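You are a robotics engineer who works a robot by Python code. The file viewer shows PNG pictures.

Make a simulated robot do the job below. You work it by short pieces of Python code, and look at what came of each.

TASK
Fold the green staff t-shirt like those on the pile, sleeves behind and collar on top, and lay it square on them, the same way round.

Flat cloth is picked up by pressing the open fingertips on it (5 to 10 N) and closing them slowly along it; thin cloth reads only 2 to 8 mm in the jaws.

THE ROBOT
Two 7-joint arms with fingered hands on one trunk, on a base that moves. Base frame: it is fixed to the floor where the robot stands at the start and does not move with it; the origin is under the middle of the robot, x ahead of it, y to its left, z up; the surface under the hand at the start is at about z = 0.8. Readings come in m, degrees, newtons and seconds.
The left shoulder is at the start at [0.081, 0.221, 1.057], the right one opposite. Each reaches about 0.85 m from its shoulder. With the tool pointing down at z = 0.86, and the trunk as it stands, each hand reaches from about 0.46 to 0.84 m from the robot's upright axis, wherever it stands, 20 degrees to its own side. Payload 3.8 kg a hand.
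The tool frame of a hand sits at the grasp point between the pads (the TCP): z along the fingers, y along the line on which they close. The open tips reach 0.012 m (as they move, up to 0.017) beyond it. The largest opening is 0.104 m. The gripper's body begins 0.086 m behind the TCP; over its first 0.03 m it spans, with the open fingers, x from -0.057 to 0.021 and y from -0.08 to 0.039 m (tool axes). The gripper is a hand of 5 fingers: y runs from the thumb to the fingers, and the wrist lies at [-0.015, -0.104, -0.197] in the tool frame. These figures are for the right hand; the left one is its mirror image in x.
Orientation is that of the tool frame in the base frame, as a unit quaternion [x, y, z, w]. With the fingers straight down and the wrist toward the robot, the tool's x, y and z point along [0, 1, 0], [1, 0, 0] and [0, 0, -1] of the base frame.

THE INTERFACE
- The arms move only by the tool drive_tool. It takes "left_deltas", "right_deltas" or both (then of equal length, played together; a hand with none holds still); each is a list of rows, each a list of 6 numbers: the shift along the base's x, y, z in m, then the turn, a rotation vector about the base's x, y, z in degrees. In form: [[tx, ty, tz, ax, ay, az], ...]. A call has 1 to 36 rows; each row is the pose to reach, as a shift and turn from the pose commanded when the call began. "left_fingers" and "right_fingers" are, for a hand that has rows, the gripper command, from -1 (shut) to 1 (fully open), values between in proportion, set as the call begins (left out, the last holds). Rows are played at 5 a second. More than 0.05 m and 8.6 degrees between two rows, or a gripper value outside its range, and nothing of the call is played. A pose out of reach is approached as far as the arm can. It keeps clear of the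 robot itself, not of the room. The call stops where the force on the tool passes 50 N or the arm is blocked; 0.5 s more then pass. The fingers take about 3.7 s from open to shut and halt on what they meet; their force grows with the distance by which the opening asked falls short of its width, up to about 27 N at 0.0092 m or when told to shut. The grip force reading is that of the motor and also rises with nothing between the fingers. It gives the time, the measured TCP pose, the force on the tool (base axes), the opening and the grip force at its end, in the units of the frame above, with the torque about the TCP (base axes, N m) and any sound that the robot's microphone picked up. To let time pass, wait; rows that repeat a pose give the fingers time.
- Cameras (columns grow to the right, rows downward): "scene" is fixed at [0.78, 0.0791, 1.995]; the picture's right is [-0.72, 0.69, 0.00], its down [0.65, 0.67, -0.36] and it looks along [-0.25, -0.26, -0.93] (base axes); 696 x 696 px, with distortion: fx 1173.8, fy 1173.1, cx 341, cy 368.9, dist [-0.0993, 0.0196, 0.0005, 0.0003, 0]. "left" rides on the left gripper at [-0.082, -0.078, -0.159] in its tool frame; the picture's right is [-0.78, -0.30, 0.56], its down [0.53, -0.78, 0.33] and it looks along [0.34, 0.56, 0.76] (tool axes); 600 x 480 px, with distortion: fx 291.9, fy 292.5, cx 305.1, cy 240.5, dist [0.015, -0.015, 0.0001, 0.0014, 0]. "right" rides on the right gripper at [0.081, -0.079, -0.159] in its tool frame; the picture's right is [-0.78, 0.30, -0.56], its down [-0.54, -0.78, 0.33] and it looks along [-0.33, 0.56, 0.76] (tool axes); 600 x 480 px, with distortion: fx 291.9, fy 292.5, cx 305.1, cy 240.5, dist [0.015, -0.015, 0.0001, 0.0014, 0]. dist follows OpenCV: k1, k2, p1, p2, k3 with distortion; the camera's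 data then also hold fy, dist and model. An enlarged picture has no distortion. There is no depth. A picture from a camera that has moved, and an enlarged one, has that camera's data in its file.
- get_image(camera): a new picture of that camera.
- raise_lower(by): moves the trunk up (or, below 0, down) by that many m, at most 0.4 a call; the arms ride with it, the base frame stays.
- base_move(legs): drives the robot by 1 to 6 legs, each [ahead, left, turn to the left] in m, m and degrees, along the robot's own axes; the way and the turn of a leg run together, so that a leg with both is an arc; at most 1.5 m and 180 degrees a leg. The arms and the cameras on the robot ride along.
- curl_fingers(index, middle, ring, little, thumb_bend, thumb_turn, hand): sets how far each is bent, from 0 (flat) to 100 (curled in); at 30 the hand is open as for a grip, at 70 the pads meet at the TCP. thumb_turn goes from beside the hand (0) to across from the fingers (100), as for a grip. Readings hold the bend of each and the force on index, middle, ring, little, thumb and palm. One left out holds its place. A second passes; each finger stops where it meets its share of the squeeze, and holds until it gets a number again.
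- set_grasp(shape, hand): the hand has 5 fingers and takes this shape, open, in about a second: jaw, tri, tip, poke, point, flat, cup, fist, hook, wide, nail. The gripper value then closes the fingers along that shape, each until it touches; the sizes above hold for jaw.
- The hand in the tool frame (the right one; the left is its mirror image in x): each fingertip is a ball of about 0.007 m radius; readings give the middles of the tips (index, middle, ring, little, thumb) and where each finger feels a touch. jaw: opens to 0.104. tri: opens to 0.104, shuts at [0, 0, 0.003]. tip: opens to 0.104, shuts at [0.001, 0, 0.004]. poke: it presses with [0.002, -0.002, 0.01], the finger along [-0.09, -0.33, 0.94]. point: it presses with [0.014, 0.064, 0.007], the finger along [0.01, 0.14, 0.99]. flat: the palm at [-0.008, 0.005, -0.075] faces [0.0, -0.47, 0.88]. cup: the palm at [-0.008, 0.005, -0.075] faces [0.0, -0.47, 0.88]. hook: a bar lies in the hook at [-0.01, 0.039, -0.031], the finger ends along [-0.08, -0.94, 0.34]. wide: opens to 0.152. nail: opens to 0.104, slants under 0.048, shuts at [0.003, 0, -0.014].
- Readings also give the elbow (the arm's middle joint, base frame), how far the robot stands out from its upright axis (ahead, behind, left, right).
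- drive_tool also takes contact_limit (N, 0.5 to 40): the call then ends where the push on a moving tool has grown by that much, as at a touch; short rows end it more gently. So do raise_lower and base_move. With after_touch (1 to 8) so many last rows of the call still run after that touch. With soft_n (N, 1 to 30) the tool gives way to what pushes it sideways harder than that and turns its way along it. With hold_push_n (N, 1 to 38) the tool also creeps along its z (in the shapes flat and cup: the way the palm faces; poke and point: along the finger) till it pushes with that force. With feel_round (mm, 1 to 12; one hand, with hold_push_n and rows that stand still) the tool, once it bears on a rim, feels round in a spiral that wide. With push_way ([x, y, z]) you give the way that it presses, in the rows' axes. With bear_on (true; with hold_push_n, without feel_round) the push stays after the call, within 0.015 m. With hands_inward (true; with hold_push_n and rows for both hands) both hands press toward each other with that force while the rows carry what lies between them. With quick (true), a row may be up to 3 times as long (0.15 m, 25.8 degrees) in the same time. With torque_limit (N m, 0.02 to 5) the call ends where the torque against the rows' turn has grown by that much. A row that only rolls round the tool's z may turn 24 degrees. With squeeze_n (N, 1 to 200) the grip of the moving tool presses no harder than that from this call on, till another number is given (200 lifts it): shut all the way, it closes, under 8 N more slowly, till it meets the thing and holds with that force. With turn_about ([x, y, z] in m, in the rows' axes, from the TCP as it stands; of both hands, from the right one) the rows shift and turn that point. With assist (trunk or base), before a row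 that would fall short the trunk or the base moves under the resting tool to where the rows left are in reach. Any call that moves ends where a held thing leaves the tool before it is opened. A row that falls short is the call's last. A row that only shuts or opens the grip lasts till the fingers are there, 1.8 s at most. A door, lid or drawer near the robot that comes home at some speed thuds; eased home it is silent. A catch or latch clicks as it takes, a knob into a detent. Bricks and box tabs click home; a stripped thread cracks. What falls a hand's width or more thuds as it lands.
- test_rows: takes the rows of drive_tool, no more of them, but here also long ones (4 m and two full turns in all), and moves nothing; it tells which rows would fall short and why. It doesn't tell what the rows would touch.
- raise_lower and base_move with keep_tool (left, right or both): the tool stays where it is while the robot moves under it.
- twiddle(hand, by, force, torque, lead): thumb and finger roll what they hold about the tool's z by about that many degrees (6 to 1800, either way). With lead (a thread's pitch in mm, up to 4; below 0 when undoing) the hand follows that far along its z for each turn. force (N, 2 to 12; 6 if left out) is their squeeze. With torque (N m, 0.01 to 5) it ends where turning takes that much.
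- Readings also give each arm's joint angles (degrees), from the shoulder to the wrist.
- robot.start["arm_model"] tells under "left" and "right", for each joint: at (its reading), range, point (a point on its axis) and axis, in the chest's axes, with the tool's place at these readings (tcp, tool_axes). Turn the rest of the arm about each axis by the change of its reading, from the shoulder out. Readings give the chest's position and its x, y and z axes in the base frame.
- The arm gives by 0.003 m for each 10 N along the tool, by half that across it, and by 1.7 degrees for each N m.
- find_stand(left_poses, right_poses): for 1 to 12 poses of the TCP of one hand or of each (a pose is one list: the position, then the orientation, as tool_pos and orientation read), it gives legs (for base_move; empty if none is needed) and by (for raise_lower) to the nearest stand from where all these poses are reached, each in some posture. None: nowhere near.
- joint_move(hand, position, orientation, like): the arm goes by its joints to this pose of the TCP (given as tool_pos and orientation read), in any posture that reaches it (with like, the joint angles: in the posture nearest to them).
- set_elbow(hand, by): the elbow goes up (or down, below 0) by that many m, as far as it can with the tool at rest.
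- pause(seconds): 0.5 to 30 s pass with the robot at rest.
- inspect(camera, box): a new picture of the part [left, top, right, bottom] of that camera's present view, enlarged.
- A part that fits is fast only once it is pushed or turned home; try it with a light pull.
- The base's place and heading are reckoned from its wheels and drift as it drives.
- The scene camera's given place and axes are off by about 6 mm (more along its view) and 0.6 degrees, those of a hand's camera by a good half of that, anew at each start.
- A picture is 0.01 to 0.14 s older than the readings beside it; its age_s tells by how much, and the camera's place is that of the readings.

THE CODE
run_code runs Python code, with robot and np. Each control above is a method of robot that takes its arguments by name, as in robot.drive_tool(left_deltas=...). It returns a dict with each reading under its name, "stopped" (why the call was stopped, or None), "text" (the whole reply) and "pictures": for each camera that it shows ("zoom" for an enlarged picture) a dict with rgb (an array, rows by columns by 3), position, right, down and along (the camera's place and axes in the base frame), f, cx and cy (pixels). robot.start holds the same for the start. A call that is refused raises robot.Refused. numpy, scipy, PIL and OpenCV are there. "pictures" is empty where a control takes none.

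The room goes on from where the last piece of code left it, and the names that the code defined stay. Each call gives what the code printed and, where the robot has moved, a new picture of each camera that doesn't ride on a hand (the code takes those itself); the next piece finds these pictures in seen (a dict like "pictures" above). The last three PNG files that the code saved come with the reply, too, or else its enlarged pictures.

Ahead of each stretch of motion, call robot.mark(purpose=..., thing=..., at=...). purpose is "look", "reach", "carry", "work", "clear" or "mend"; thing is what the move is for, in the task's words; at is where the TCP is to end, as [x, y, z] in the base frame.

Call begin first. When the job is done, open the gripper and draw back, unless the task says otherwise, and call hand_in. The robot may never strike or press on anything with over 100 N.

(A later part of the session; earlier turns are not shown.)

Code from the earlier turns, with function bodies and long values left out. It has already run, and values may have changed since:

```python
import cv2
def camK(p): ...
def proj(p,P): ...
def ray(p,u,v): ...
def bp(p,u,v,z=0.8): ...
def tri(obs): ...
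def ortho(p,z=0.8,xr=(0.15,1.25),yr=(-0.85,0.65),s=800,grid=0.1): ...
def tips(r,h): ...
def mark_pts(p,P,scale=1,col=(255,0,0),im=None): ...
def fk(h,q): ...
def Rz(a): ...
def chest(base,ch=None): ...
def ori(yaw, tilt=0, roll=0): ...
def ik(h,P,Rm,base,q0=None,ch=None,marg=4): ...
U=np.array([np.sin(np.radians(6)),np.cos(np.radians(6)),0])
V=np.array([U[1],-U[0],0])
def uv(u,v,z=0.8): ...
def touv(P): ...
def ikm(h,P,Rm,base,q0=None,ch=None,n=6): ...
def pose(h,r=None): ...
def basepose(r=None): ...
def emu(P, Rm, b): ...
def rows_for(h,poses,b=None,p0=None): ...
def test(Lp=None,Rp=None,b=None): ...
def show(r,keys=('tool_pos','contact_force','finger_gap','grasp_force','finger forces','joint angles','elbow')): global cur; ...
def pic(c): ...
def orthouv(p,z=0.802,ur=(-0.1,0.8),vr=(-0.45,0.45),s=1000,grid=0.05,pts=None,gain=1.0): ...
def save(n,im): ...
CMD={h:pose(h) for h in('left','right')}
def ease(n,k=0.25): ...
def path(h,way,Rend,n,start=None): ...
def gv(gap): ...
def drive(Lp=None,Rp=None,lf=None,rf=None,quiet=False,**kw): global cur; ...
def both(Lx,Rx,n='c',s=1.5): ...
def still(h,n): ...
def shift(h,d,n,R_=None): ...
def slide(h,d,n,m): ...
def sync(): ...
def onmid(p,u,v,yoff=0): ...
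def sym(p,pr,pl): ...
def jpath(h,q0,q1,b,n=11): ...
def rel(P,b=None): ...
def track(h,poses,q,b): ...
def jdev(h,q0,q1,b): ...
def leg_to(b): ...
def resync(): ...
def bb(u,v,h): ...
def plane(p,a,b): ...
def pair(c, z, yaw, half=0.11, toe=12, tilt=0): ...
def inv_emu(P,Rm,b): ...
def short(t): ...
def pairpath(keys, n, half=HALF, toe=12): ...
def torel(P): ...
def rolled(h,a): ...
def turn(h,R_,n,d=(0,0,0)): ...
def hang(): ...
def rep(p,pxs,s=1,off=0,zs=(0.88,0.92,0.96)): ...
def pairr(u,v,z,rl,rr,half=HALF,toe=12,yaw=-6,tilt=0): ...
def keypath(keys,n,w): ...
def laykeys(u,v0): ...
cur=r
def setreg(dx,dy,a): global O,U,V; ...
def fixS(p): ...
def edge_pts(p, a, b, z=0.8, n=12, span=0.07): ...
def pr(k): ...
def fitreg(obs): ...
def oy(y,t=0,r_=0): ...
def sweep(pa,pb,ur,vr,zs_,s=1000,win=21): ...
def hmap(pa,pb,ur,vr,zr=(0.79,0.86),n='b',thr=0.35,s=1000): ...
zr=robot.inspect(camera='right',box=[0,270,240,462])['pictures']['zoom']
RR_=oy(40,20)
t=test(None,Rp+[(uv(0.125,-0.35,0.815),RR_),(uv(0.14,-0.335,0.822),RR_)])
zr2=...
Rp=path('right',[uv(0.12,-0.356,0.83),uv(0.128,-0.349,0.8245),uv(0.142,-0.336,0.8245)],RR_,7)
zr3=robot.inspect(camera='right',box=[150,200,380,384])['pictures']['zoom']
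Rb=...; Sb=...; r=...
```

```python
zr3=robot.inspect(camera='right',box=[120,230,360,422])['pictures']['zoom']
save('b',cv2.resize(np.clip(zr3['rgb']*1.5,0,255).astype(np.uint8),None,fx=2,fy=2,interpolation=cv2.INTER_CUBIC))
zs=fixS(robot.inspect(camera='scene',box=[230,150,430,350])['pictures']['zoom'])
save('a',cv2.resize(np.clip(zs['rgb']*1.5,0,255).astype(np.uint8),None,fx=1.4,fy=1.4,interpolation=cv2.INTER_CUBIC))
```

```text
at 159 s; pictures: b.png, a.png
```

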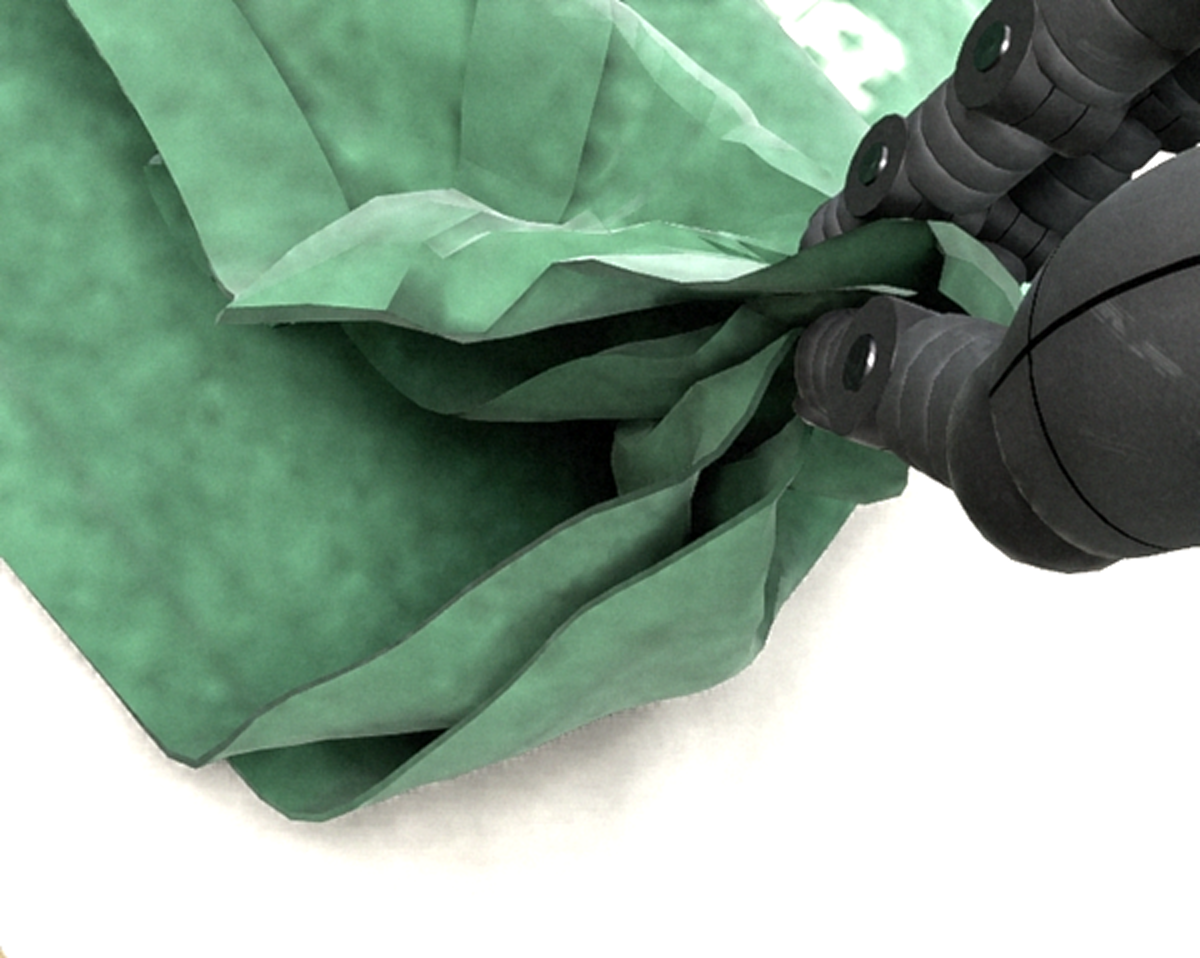

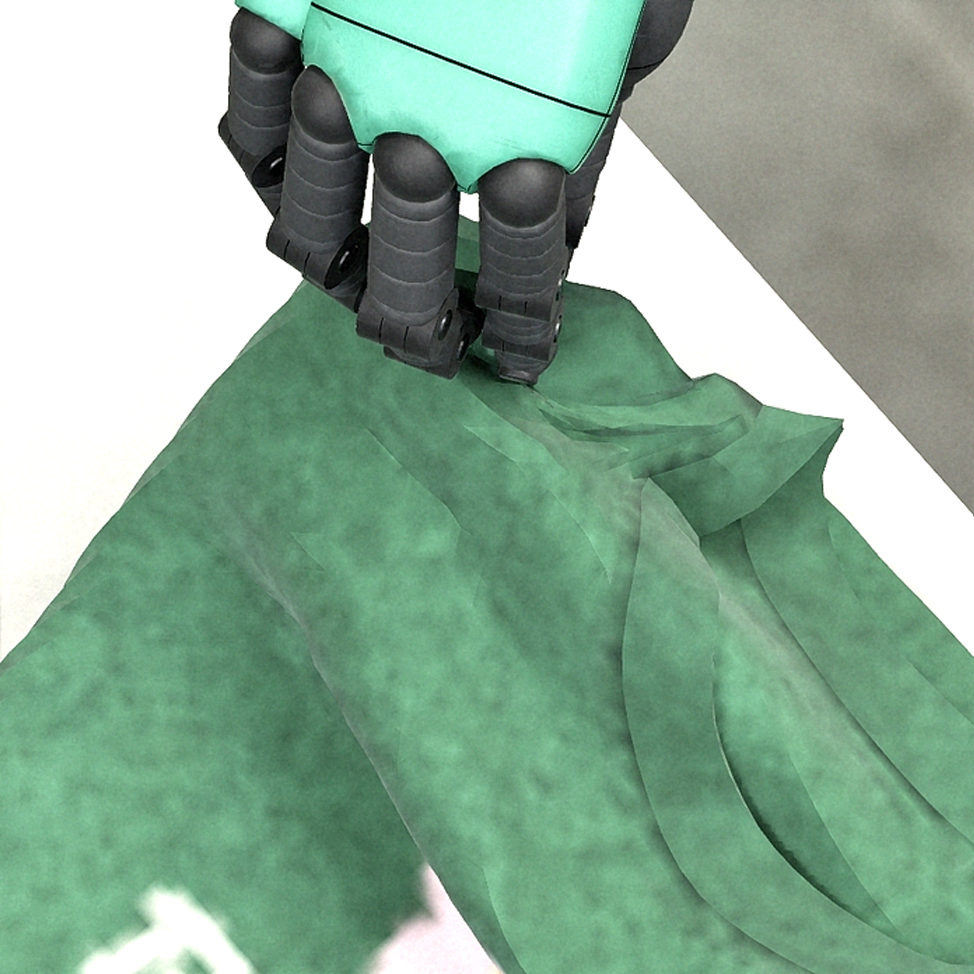

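```python
import inspect as _i
L_,R_,S_=hang()
save(S_['rgb'],'s.png') if False else None
```

```text
at 159 s; pictures: c.png
```

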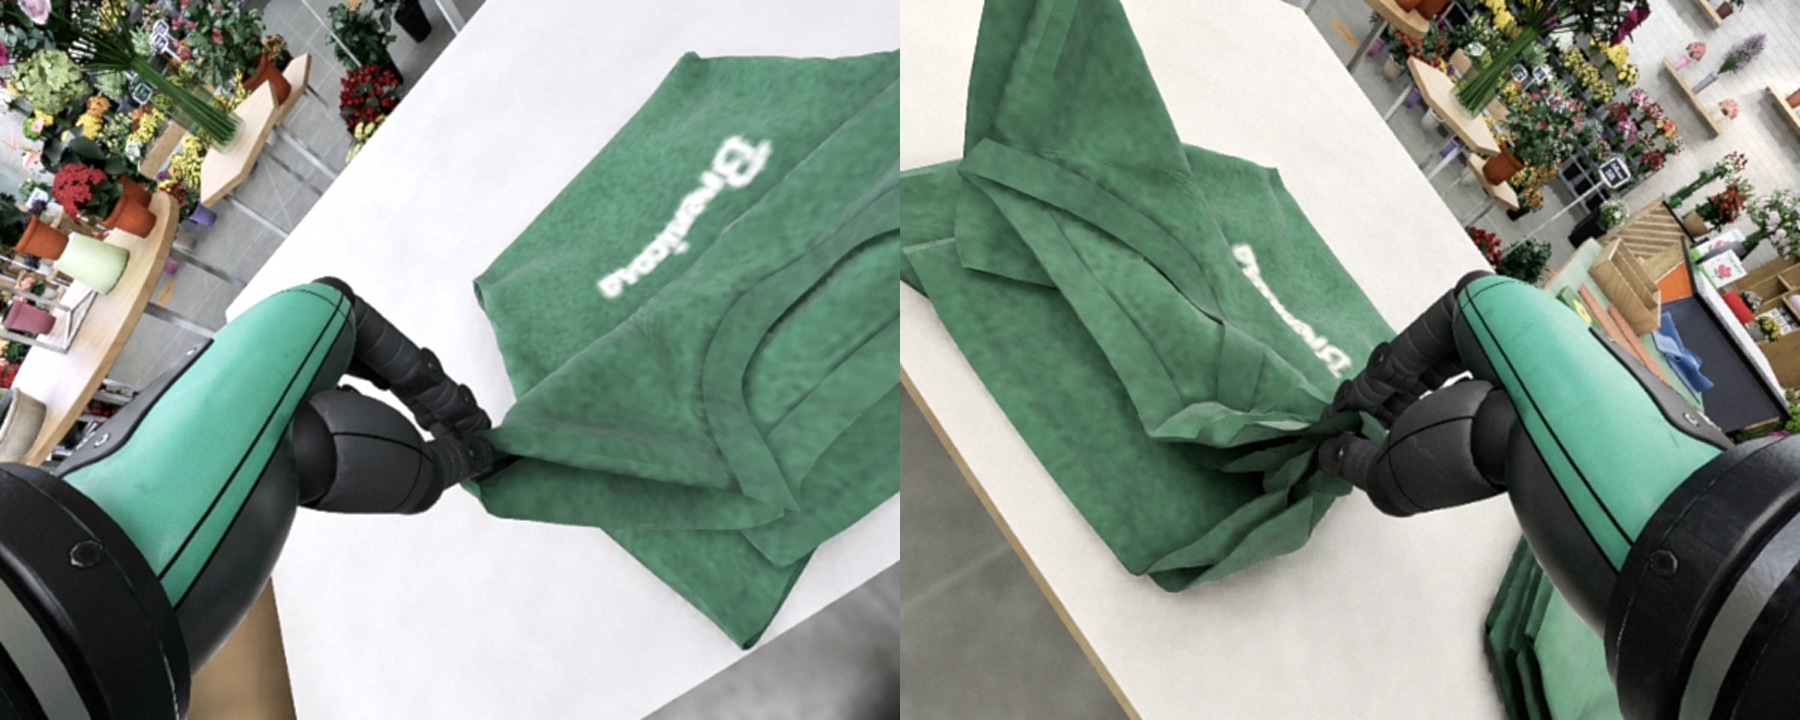

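```python
from PIL import Image
Image.fromarray(S_['rgb']).resize((1392,1392),Image.LANCZOS).save('s.png')
z=robot.inspect(camera='right',box=[130,200,350,420])
Image.fromarray(z['pictures']['zoom']['rgb']).save('z.png')
print(z['pictures']['zoom']['rgb'].shape)
print([k for k in z.keys()])
print(CMD)
print(cur if not isinstance(cur,dict) else {k:v for k,v in cur.items() if k not in('pictures',)})
```

```text
(479, 600, 3)
['stopped', 'text', '2.18 times; it has an f, cx and cy of its own', 'pictures']
{'left': (array([ 0.44945638, -0.07794877,  0.96      ]), array([[ 0.25881905,  0.96592583,  0.        ],
       [ 0.96592583, -0.25881905,  0.        ],
       [ 0.        ,  0.        , -1.        ]])), 'right': (array([ 0.39577702, -0.34729525,  0.925     ]), array([[-3.90731128e-01,  9.06520316e-01,  1.59843990e-01],
       [ 9.20504853e-01,  3.84795045e-01,  6.78497484e-02],
       [-1.38777878e-17,  1.73648178e-01, -9.84807753e-01]]))}
{'stopped': None, 'text': "clock: 158.2\nleft_tool_pos: [0.4489, -0.0773, 0.9586]\nleft_orientation: [0.795, 0.607, 0.002, 0.002]\nleft_contact_force: [-0.1, -0.1, -0.3]\nleft_torque: [0.01, -0.03, -0.01]\nleft_finger_gap: 0.0\nleft_grasp_force: 27.4\nleft_shape: jaw\nleft_bend: [66.0, 71.0, 72.0, 71.0, 70.0, 100.0]\nleft_finger forces: [0.0, 0.1, 0.0, 0.0, 0.1, 0.0]\nleft_fingertips: [[-0.006, 0.0071, 0.0051], [0.0069, 0.0026, 0.0047], [0.0285, -0.0006, -0.0001], [0.0432, 0.0016, -0.0117], [-0.0023, -0.0059, 0.004]]\nleft_joint angles: [122.6, 57.1, -94.4, 113.9, 74.9, -71.6, 51.8]\nleft_elbow: [0.1821, 0.2449, 1.1151]\nright_tool_pos: [0.396, -0.3471, 0.9253]\nright_orientation: [0.549, 0.831, 0.073, 0.05]\nright_contact_force: [0.2, -0.1, -0.3]\nright_torque: [0.04, 0.0, 0.04]\nright_finger_gap: 0.0\nright_grasp_force: 27.2\nright_shape: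 jaw\nright_bend: [70.0, 70.0, 72.0, 72.0, 69.0, 100.0]\nright_finger forces: [0.0, 0.0, 0.1, 0.0, 0.0, 0.0]\nright_fingertips: [[0.0078, 0.0048, 0.0054], [-0.0094, 0.0035, 0.0053], [-0.0278, -0.0001, 0.0004], [-0.0438, 0.0027, -0.0121], [0.0009, -0.0116, 0.0031]]\nright_joint angles: [116.3, 62.0, -95.4, 123.0, 68.9, -52.2, 40.5]\nright_elbow: [0.058, -0.662, 1.09]\nright joints allow a turn about the tool's z of: [140.0, -190.0]\ntrunk travel left (down, up): [-0.146, 0.311]\nrobot x, y, heading: [-0.1266, -0.1705, -6.7]\nstands out: [0.6, 0.38, 0.52, 0.53]\nchest position: [-0.0832, -0.1769, 1.0685]\nchest axes: [[0.962, -0.1153, -0.2477], [0.119, 0.9929, 0.0], [0.2459, -0.0295, 0.9688]]", 'clock': 158.2, 'left_tool_pos': [0.4489, -0.0773, 0.9586], 'left_orientation': [0.795, 0.607, 0.002, 0.002], 'left_contact_force': [-0.1, -0.1, -0.3], 'left_torque': [0.01, -0.03, -0.01], 'left_finger_gap': 0.0, 'left_grasp_force': 27.4, 'left_shape': 'jaw', 'left_bend': [66.0, 71.0, 72.0, 71.0, 70.0, 100.0], 'left_finger forces': [0.0, 0.1, 0.0, 0.0, 0.1, 0.0], 'left_fingertips': [[-0.006, 0.0071, 0.0051], [0.0069, 0.0026, 0.0047], [0.0285, -0.0006, -0.0001], [0.0432, 0.0016, -0.0117], [-0.0023, -0.0059, 0.004]], 'left_joint angles': [122.6, 57.1, -94.4, 113.9, 74.9, -71.6, 51.8], 'left_elbow': [0.1821, 0.2449, 1.1151], 'right_tool_pos': [0.396, -0.3471, 0.9253], 'right_orientation': [0.549, 0.831, 0.073, 0.05], 'right_contact_force': [0.2, -0.1, -0.3], 'right_torque': [0.04, 0.0, 0.04], 'right_finger_gap': 0.0, 'right_grasp_force': 27.2, 'right_shape': 'jaw', 'right_bend': [70.0, 70.0, 72.0, 72.0, 69.0, 100.0], 'right_finger forces': [0.0, 0.0, 0.1, 0.0, 0.0, 0.0], 'right_fingertips': [[0.0078, 0.0048, 0.0054], [-0.0094, 0.0035, 0.0053], [-0.0278, -0.0001, 0.0004], [-0.0438, 0.0027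, -0.0121], [0.0009, -0.0116, 0.0031]], 'right_joint angles': [116.3, 62.0, -95.4, 123.0, 68.9, -52.2, 40.5], 'right_elbow': [0.058, -0.662, 1.09], "right joints allow a turn about the tool's z of": [140.0, -190.0], 'trunk travel left (down, up)': [-0.146, 0.311], 'robot x, y, heading': [-0.1266, -0.1705, -6.7], 'stands out': [0.6, 0.38, 0.52, 0.53], 'chest position': [-0.0832, -0.1769, 1.0685], 'chest axes': [[0.962, -0.1153, -0.2477], [0.119, 0.9929, 0.0], [0.2459, -0.0295, 0.9688]]}
at 159 s; pictures: s.png, z.png
```

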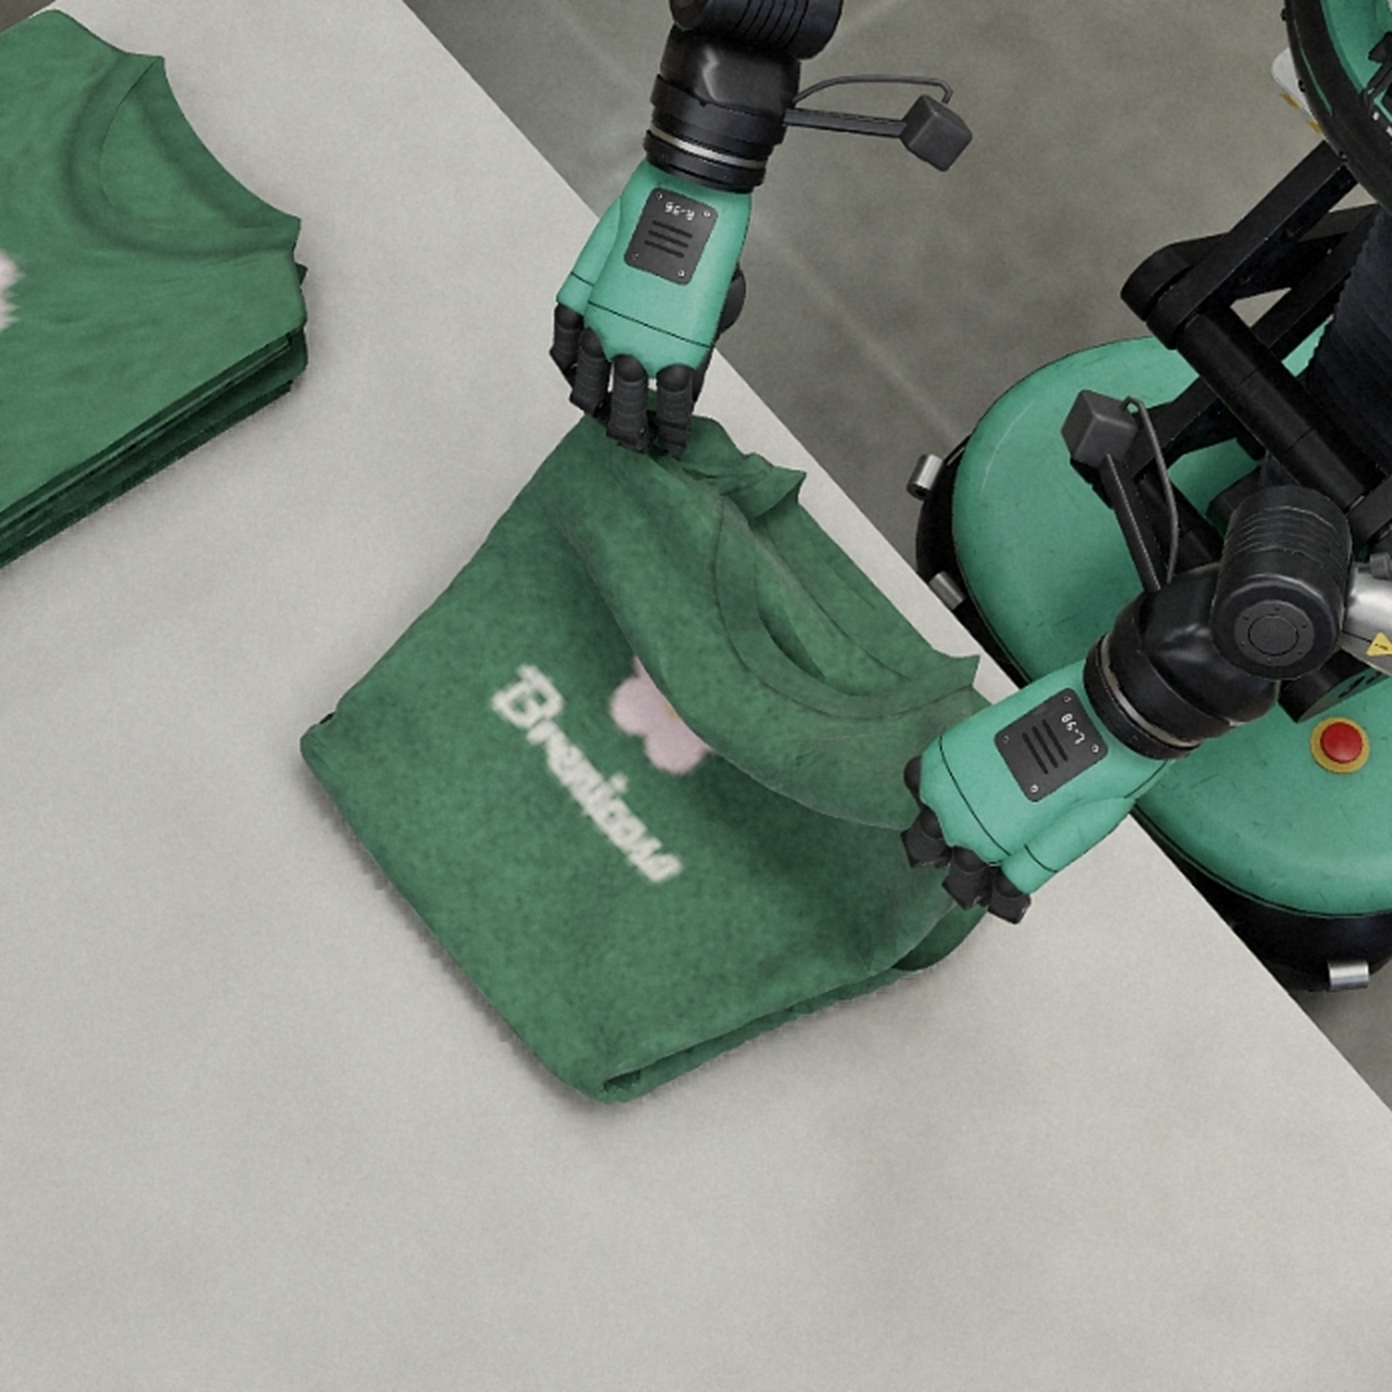

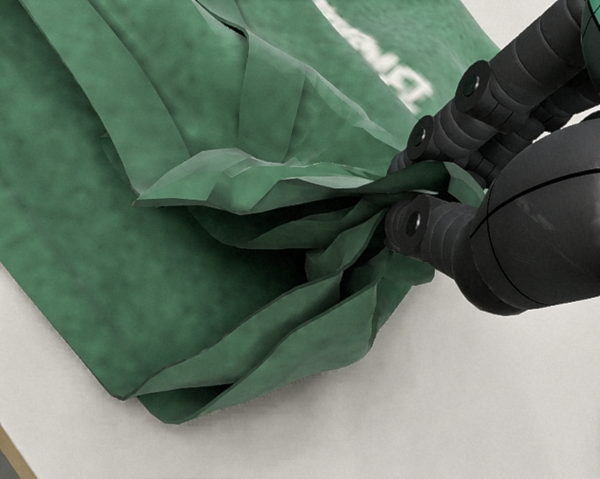

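```python
for nm in ['Lp','Rp','Lq','Rq']:
    if nm in globals():
        x=globals()[nm]
        try: print(nm,[ (np.round(touv(p[0]),3),round(p[0][2],3)) for p in (x[0],x[len(x)//2],x[-1])])
        except Exception as e: print(nm,e)
import dis
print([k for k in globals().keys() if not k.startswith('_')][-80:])
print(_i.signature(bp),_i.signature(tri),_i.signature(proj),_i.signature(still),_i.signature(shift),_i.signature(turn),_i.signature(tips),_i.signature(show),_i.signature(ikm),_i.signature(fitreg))
o1=orthouv(R_,z=0.806,ur=(0.0,0.5),vr=(-0.42,0.05),s=1600,gain=1.4)
o2=orthouv(L_,z=0.806,ur=(0.0,0.5),vr=(-0.42,0.05),s=1600,gain=1.4)
print(type(o1),getattr(o1,'shape',None))
both(o1,o2,'o',1.0) if False else save('o',np.hstack([np.array(o2),np.array(o1)]))
```

```text
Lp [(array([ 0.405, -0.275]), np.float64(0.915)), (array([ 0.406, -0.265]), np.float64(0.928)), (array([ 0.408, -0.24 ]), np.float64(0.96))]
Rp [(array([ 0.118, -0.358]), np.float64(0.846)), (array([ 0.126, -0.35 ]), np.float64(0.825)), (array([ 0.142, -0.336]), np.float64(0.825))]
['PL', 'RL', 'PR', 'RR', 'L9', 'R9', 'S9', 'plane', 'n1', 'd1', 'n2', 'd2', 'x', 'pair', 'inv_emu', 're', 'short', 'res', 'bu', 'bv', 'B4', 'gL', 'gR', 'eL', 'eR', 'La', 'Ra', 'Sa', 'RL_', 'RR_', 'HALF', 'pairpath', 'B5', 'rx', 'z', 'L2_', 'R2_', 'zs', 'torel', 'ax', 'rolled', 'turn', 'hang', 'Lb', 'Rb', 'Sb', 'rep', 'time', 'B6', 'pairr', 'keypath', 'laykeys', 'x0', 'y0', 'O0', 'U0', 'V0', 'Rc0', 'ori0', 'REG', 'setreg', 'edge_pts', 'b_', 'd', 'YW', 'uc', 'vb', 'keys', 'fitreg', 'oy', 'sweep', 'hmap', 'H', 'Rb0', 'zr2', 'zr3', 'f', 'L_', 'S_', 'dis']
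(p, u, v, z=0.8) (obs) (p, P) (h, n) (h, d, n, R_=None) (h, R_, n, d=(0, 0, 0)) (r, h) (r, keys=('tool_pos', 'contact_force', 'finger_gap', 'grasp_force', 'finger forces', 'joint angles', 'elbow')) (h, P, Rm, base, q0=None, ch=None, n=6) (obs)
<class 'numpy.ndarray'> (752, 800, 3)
at 159 s; pictures: o.png
```

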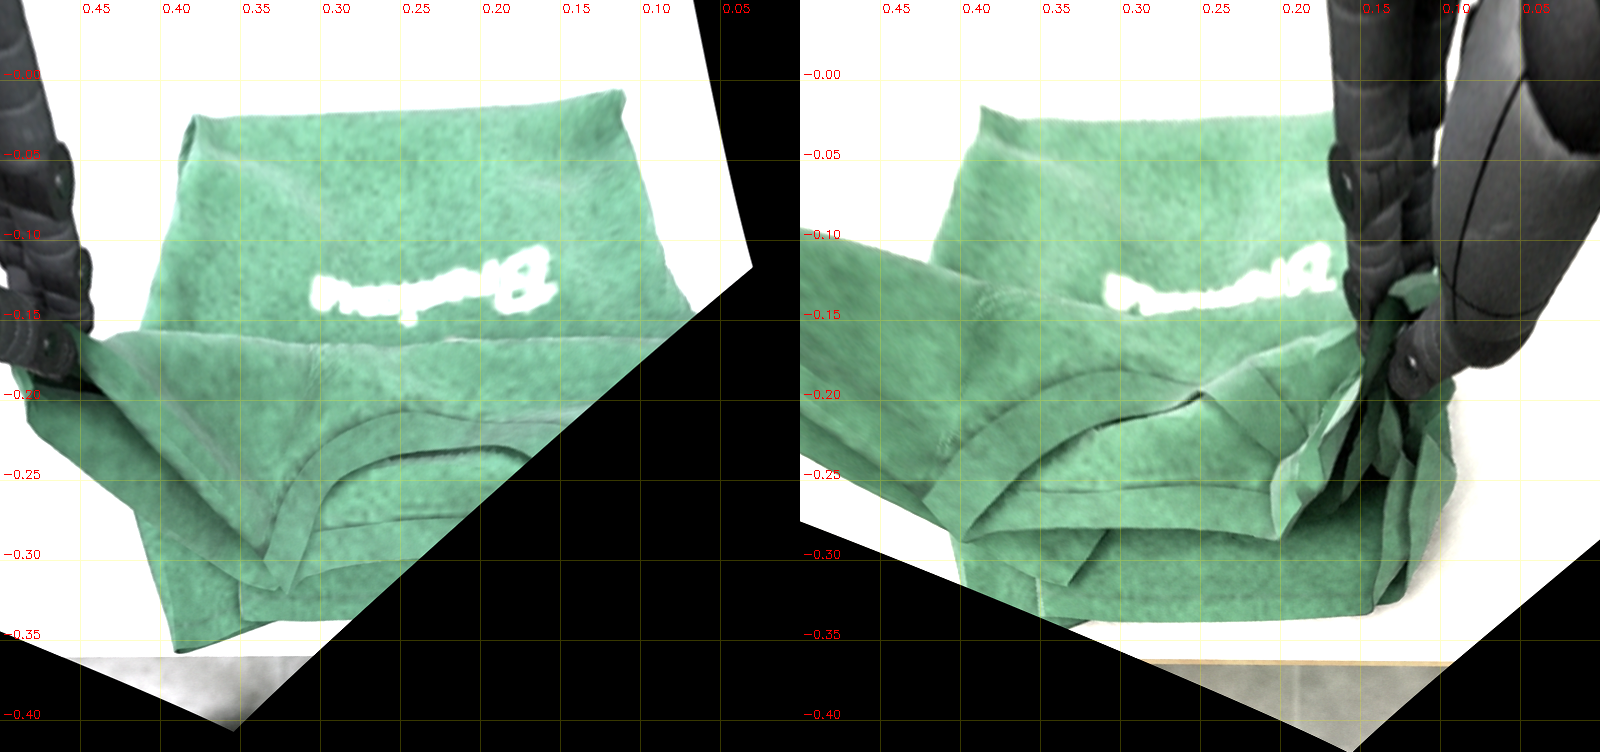

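```python
def zoom(cam,P,half=70):
    p=pic(cam); c=np.array(proj(p,P)).ravel()[:2]
    W=p['rgb'].shape[1];H=p['rgb'].shape[0]
    hw=half*W/H if cam!='scene' else half
    x0=int(np.clip(c[0]-hw,0,W-2*hw)); y0=int(np.clip(c[1]-half,0,H-2*half))
    r=robot.inspect(camera=cam,box=[x0,y0,int(x0+2*hw),int(y0+2*half)])
    z=r['pictures']['zoom']
    return fixS(z) if cam=='scene' else z
def gam(im,g=0.7): return (255*(np.array(im)/255.)**g).astype(np.uint8)
zl=zoom('left',uv(0.36,-0.32,0.805),60); zr=zoom('right',uv(0.35,-0.30,0.805),50); zr2=zoom('right',uv(0.135,-0.29,0.88),70)
Image.fromarray(np.hstack([gam(zl['rgb'])[:479],gam(zr['rgb'])[:479]])).resize((1800,718),Image.LANCZOS).save('z.png')
Image.fromarray(gam(zr2['rgb'],0.55)).resize((1200,958),Image.LANCZOS).save('z2.png')
```

```text
at 159 s; pictures: z.png, z2.png
```

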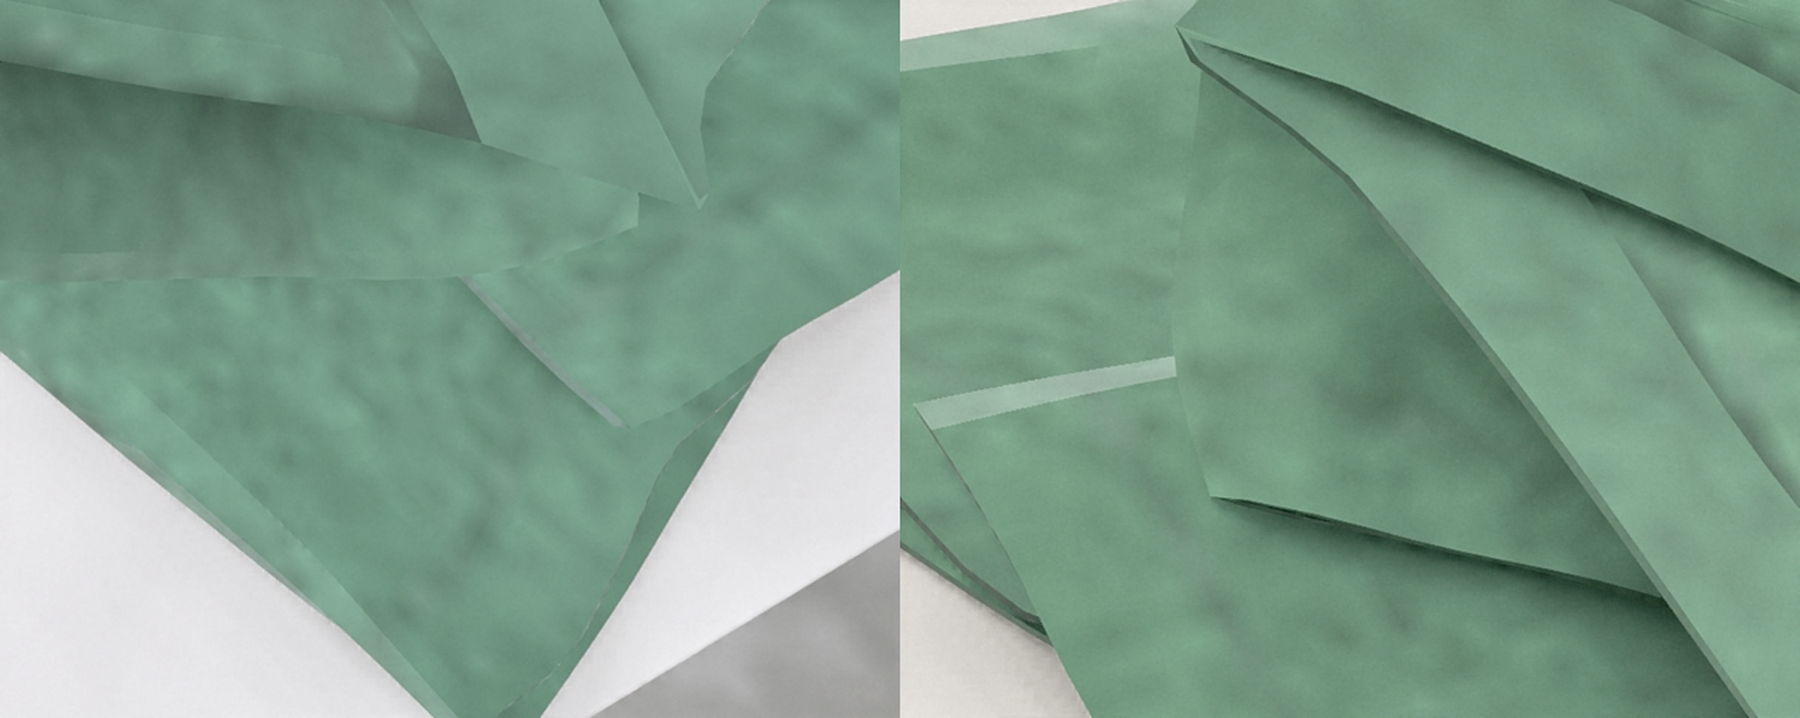

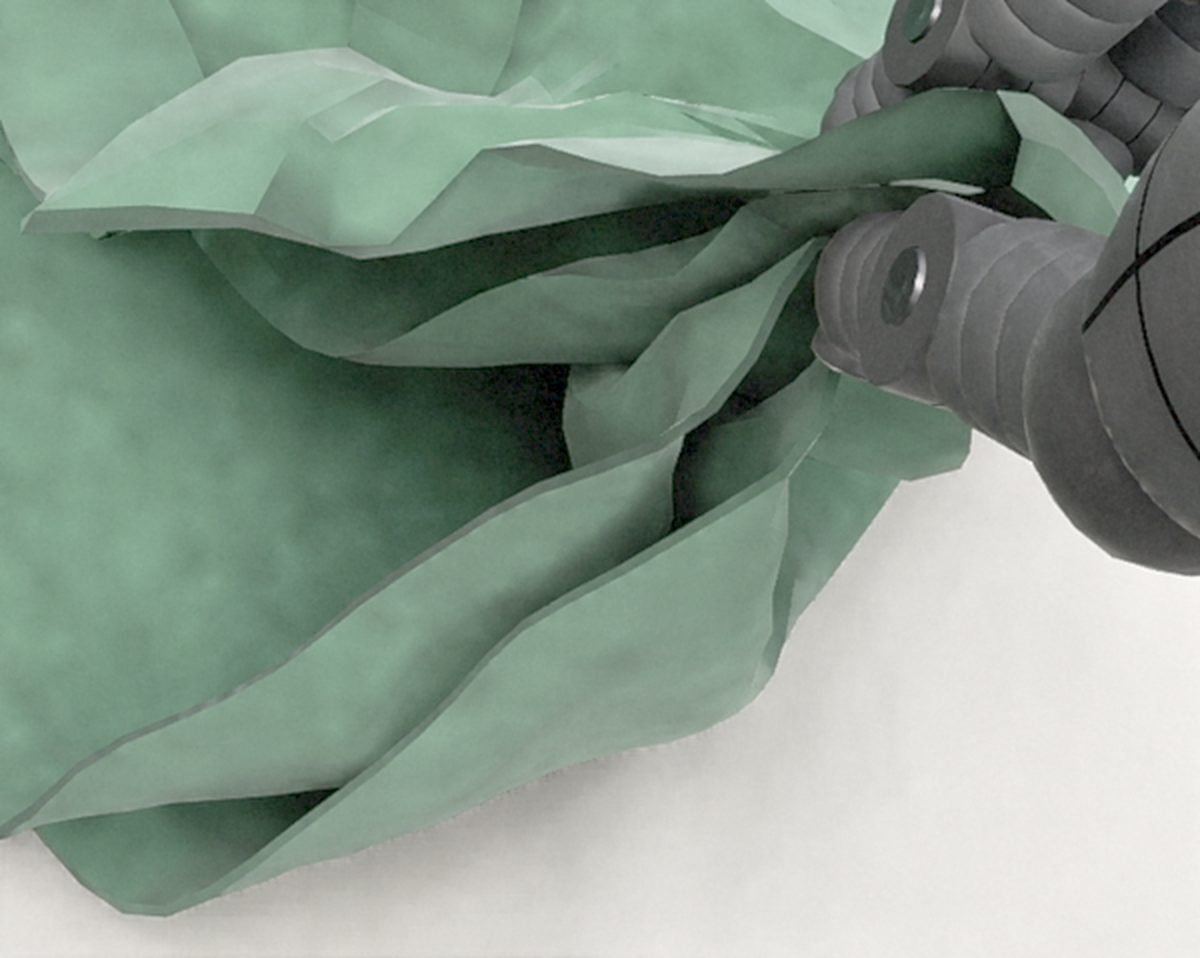

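```python
pics={k:v for k,v in globals().items() if isinstance(v,dict) and 'rgb' in v and not k.startswith('_')}
print([(k,v['rgb'].shape[:2]) for k,v in pics.items()])
import cv2
tiles=[]
names=[k for k in pics if pics[k]['rgb'].shape[0]==696]
ims=[robot.start['pictures']['scene']['rgb']]+[pics[k]['rgb'] for k in names]
nn=['start']+names
for im,k in zip(ims,nn):
    t=cv2.resize(im,(440,440),interpolation=cv2.INTER_AREA).copy(); cv2.putText(t,k,(5,430),0,0.8,(255,0,0),2); tiles.append(t)
while len(tiles)%4: tiles.append(np.zeros_like(tiles[0]))
Image.fromarray(np.vstack([np.hstack(tiles[i:i+4]) for i in range(0,len(tiles),4)])).save('m.png')
tiles=[]
for k in pics:
    if pics[k]['rgb'].shape[0]!=696:
        t=cv2.resize(pics[k]['rgb'],(300,240),interpolation=cv2.INTER_AREA).copy(); cv2.putText(t,k,(5,230),0,0.8,(255,0,0),2); tiles.append(t)
while len(tiles)%6: tiles.append(np.zeros_like(tiles[0]))
Image.fromarray(np.vstack([np.hstack(tiles[i:i+6]) for i in range(0,len(tiles),6)])).save('m2.png')
```

```text
[('p', (480, 600)), ('S0', (696, 696)), ('L0', (480, 600)), ('R0', (480, 600)), ('Za', (696, 696)), ('Zb', (696, 696)), ('Zc', (479, 600)), ('z1', (696, 696)), ('z2', (696, 696)), ('S0c', (696, 696)), ('Zac', (696, 696)), ('Zbc', (696, 696)), ('z5', (479, 600)), ('z6', (479, 600)), ('z7', (479, 600)), ('z8', (696, 696)), ('z3p', (696, 696)), ('z8c', (696, 696)), ('R_', (480, 600)), ('z9', (696, 696)), ('L1', (480, 600)), ('R1', (480, 600)), ('S1', (696, 696)), ('zr', (479, 600)), ('L2', (480, 600)), ('R2', (480, 600)), ('L3', (480, 600)), ('R3', (480, 600)), ('L4', (480, 600)), ('R4', (480, 600)), ('zl', (479, 600)), ('S4', (696, 696)), ('zt', (696, 696)), ('L5', (480, 600)), ('R5', (480, 600)), ('S5', (696, 696)), ('L6', (480, 600)), ('R6', (480, 600)), ('S6', (696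, 696)), ('za', (479, 600)), ('zb', (696, 696)), ('zc', (479, 600)), ('R7', (480, 600)), ('zd', (479, 600)), ('L8', (480, 600)), ('R8', (480, 600)), ('S8', (696, 696)), ('L9', (480, 600)), ('R9', (480, 600)), ('S9', (696, 696)), ('La', (480, 600)), ('Ra', (480, 600)), ('Sa', (696, 696)), ('zs', (696, 696)), ('Lb', (480, 600)), ('Rb', (480, 600)), ('Sb', (696, 696)), ('Rb0', (480, 600)), ('zr2', (479, 600)), ('zr3', (479, 600)), ('L_', (480, 600)), ('S_', (696, 696))]
at 159 s; pictures: m2.png
```

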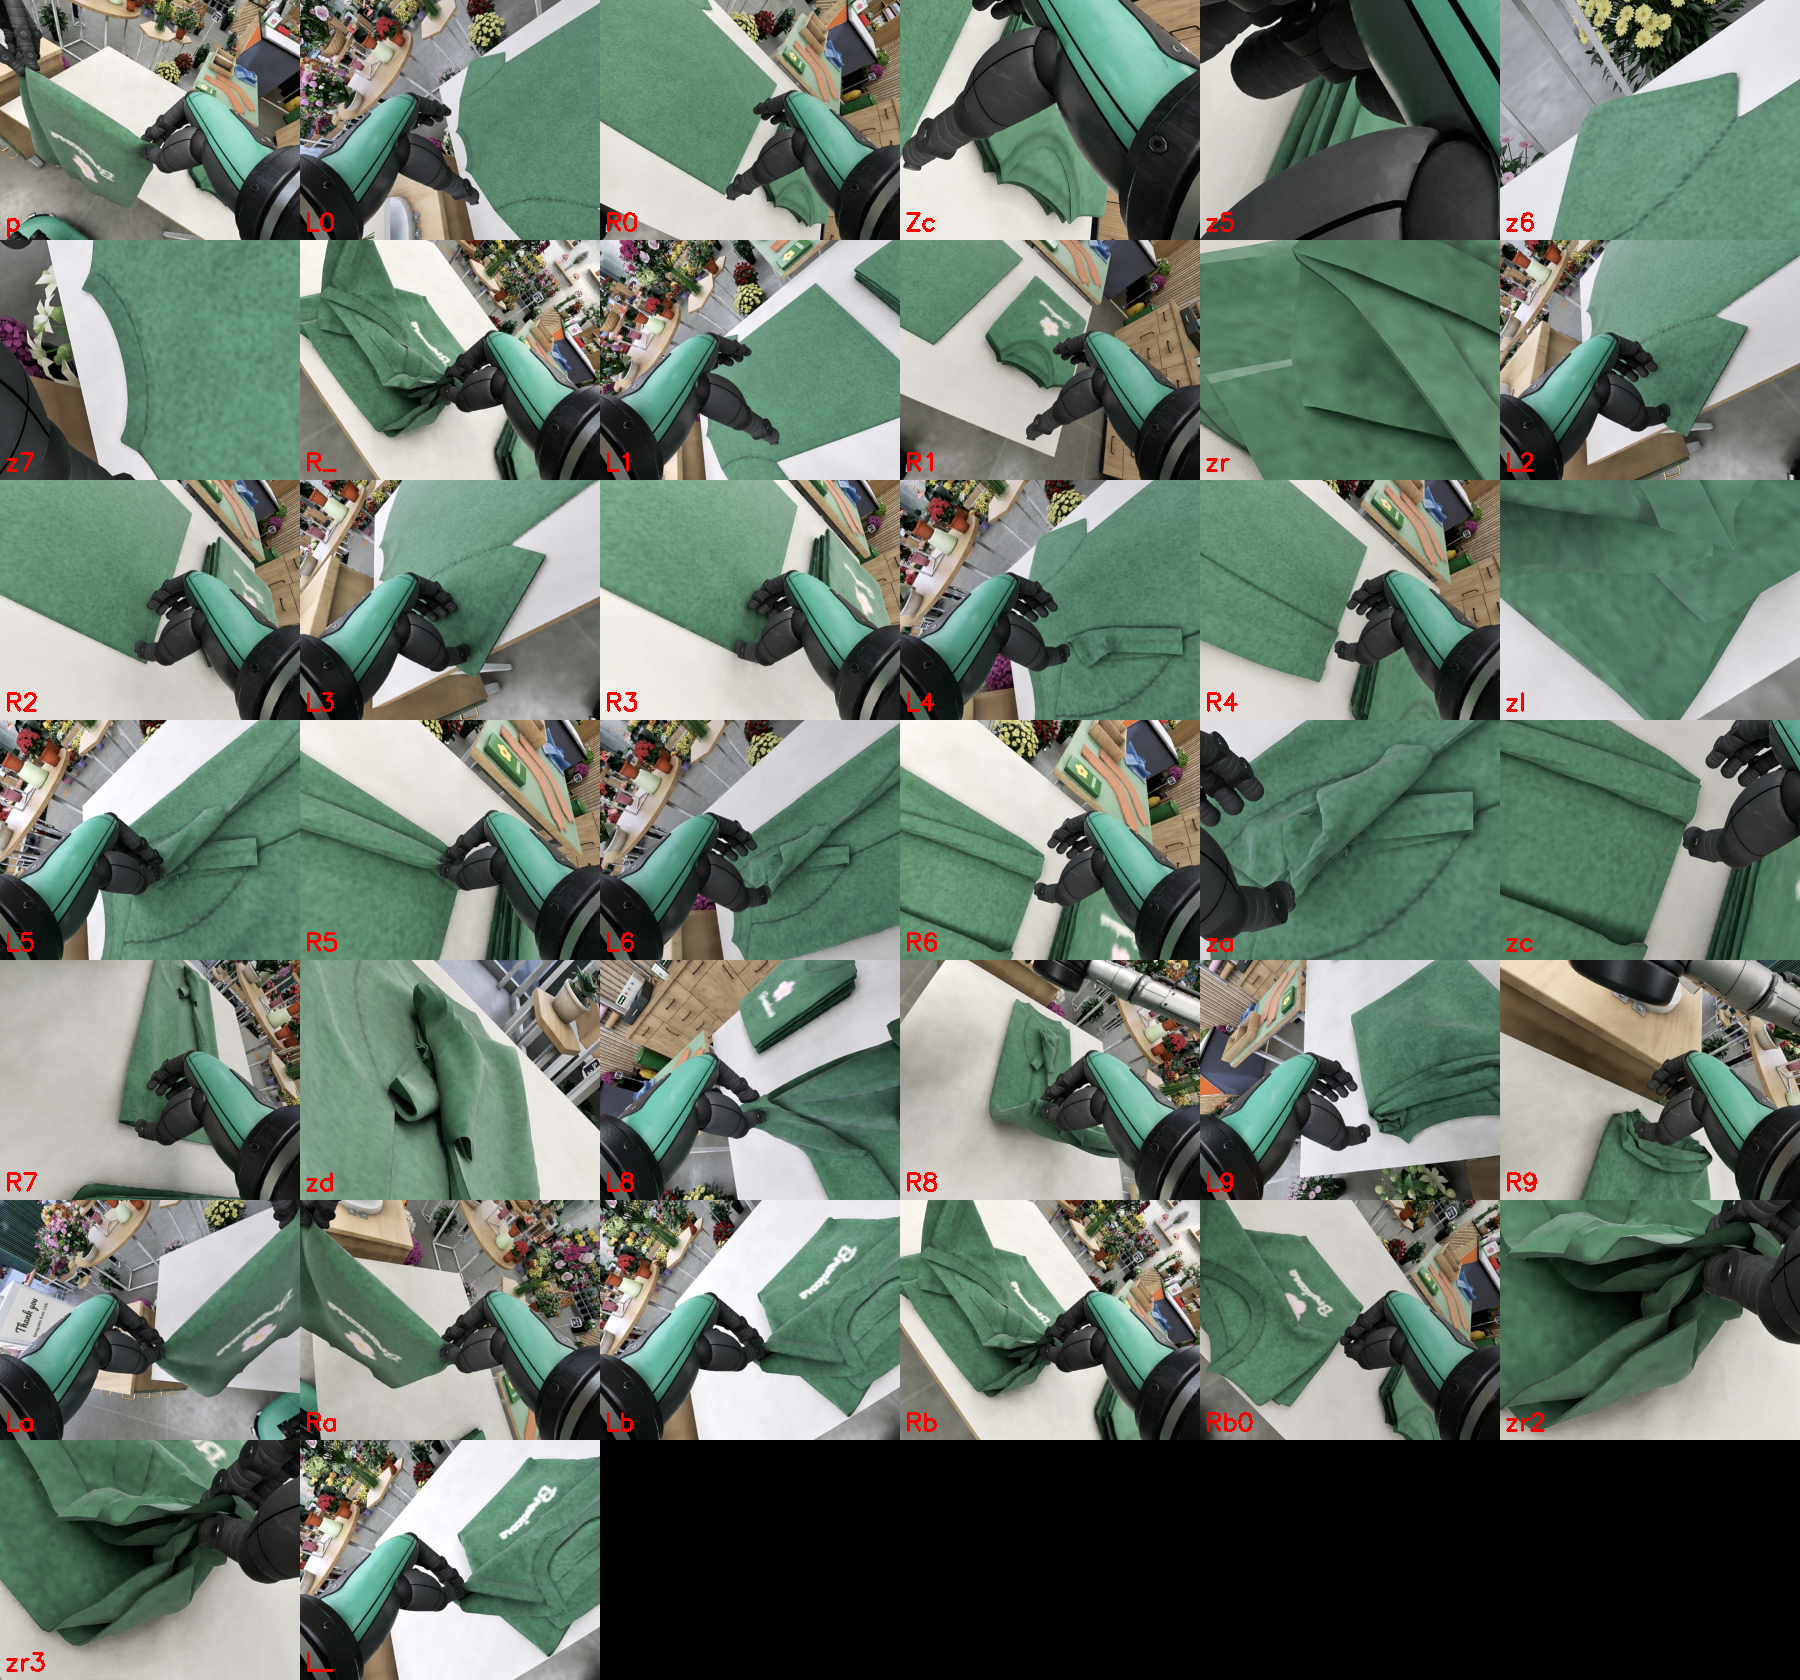

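```python
import os
tiles=[]
for k in ['S0','S1','S4','S5','S6','S8','S9','Sa','Sb']:
    t=cv2.resize(pics[k]['rgb'],(560,560),interpolation=cv2.INTER_AREA).copy(); cv2.putText(t,k,(5,550),0,0.8,(255,0,0),2); tiles.append(t)
Image.fromarray(np.vstack([np.hstack(tiles[i:i+3]) for i in range(0,9,3)])).save('m3.png')
Image.fromarray(np.hstack([gam(pics['Rb0']['rgb']),gam(pics['zr3']['rgb'][:479].tolist()+[pics['zr3']['rgb'][478].tolist()])])).resize((1800,720),Image.LANCZOS).save('m4.png')
```

```text
at 159 s; pictures: m3.png, m4.png
```

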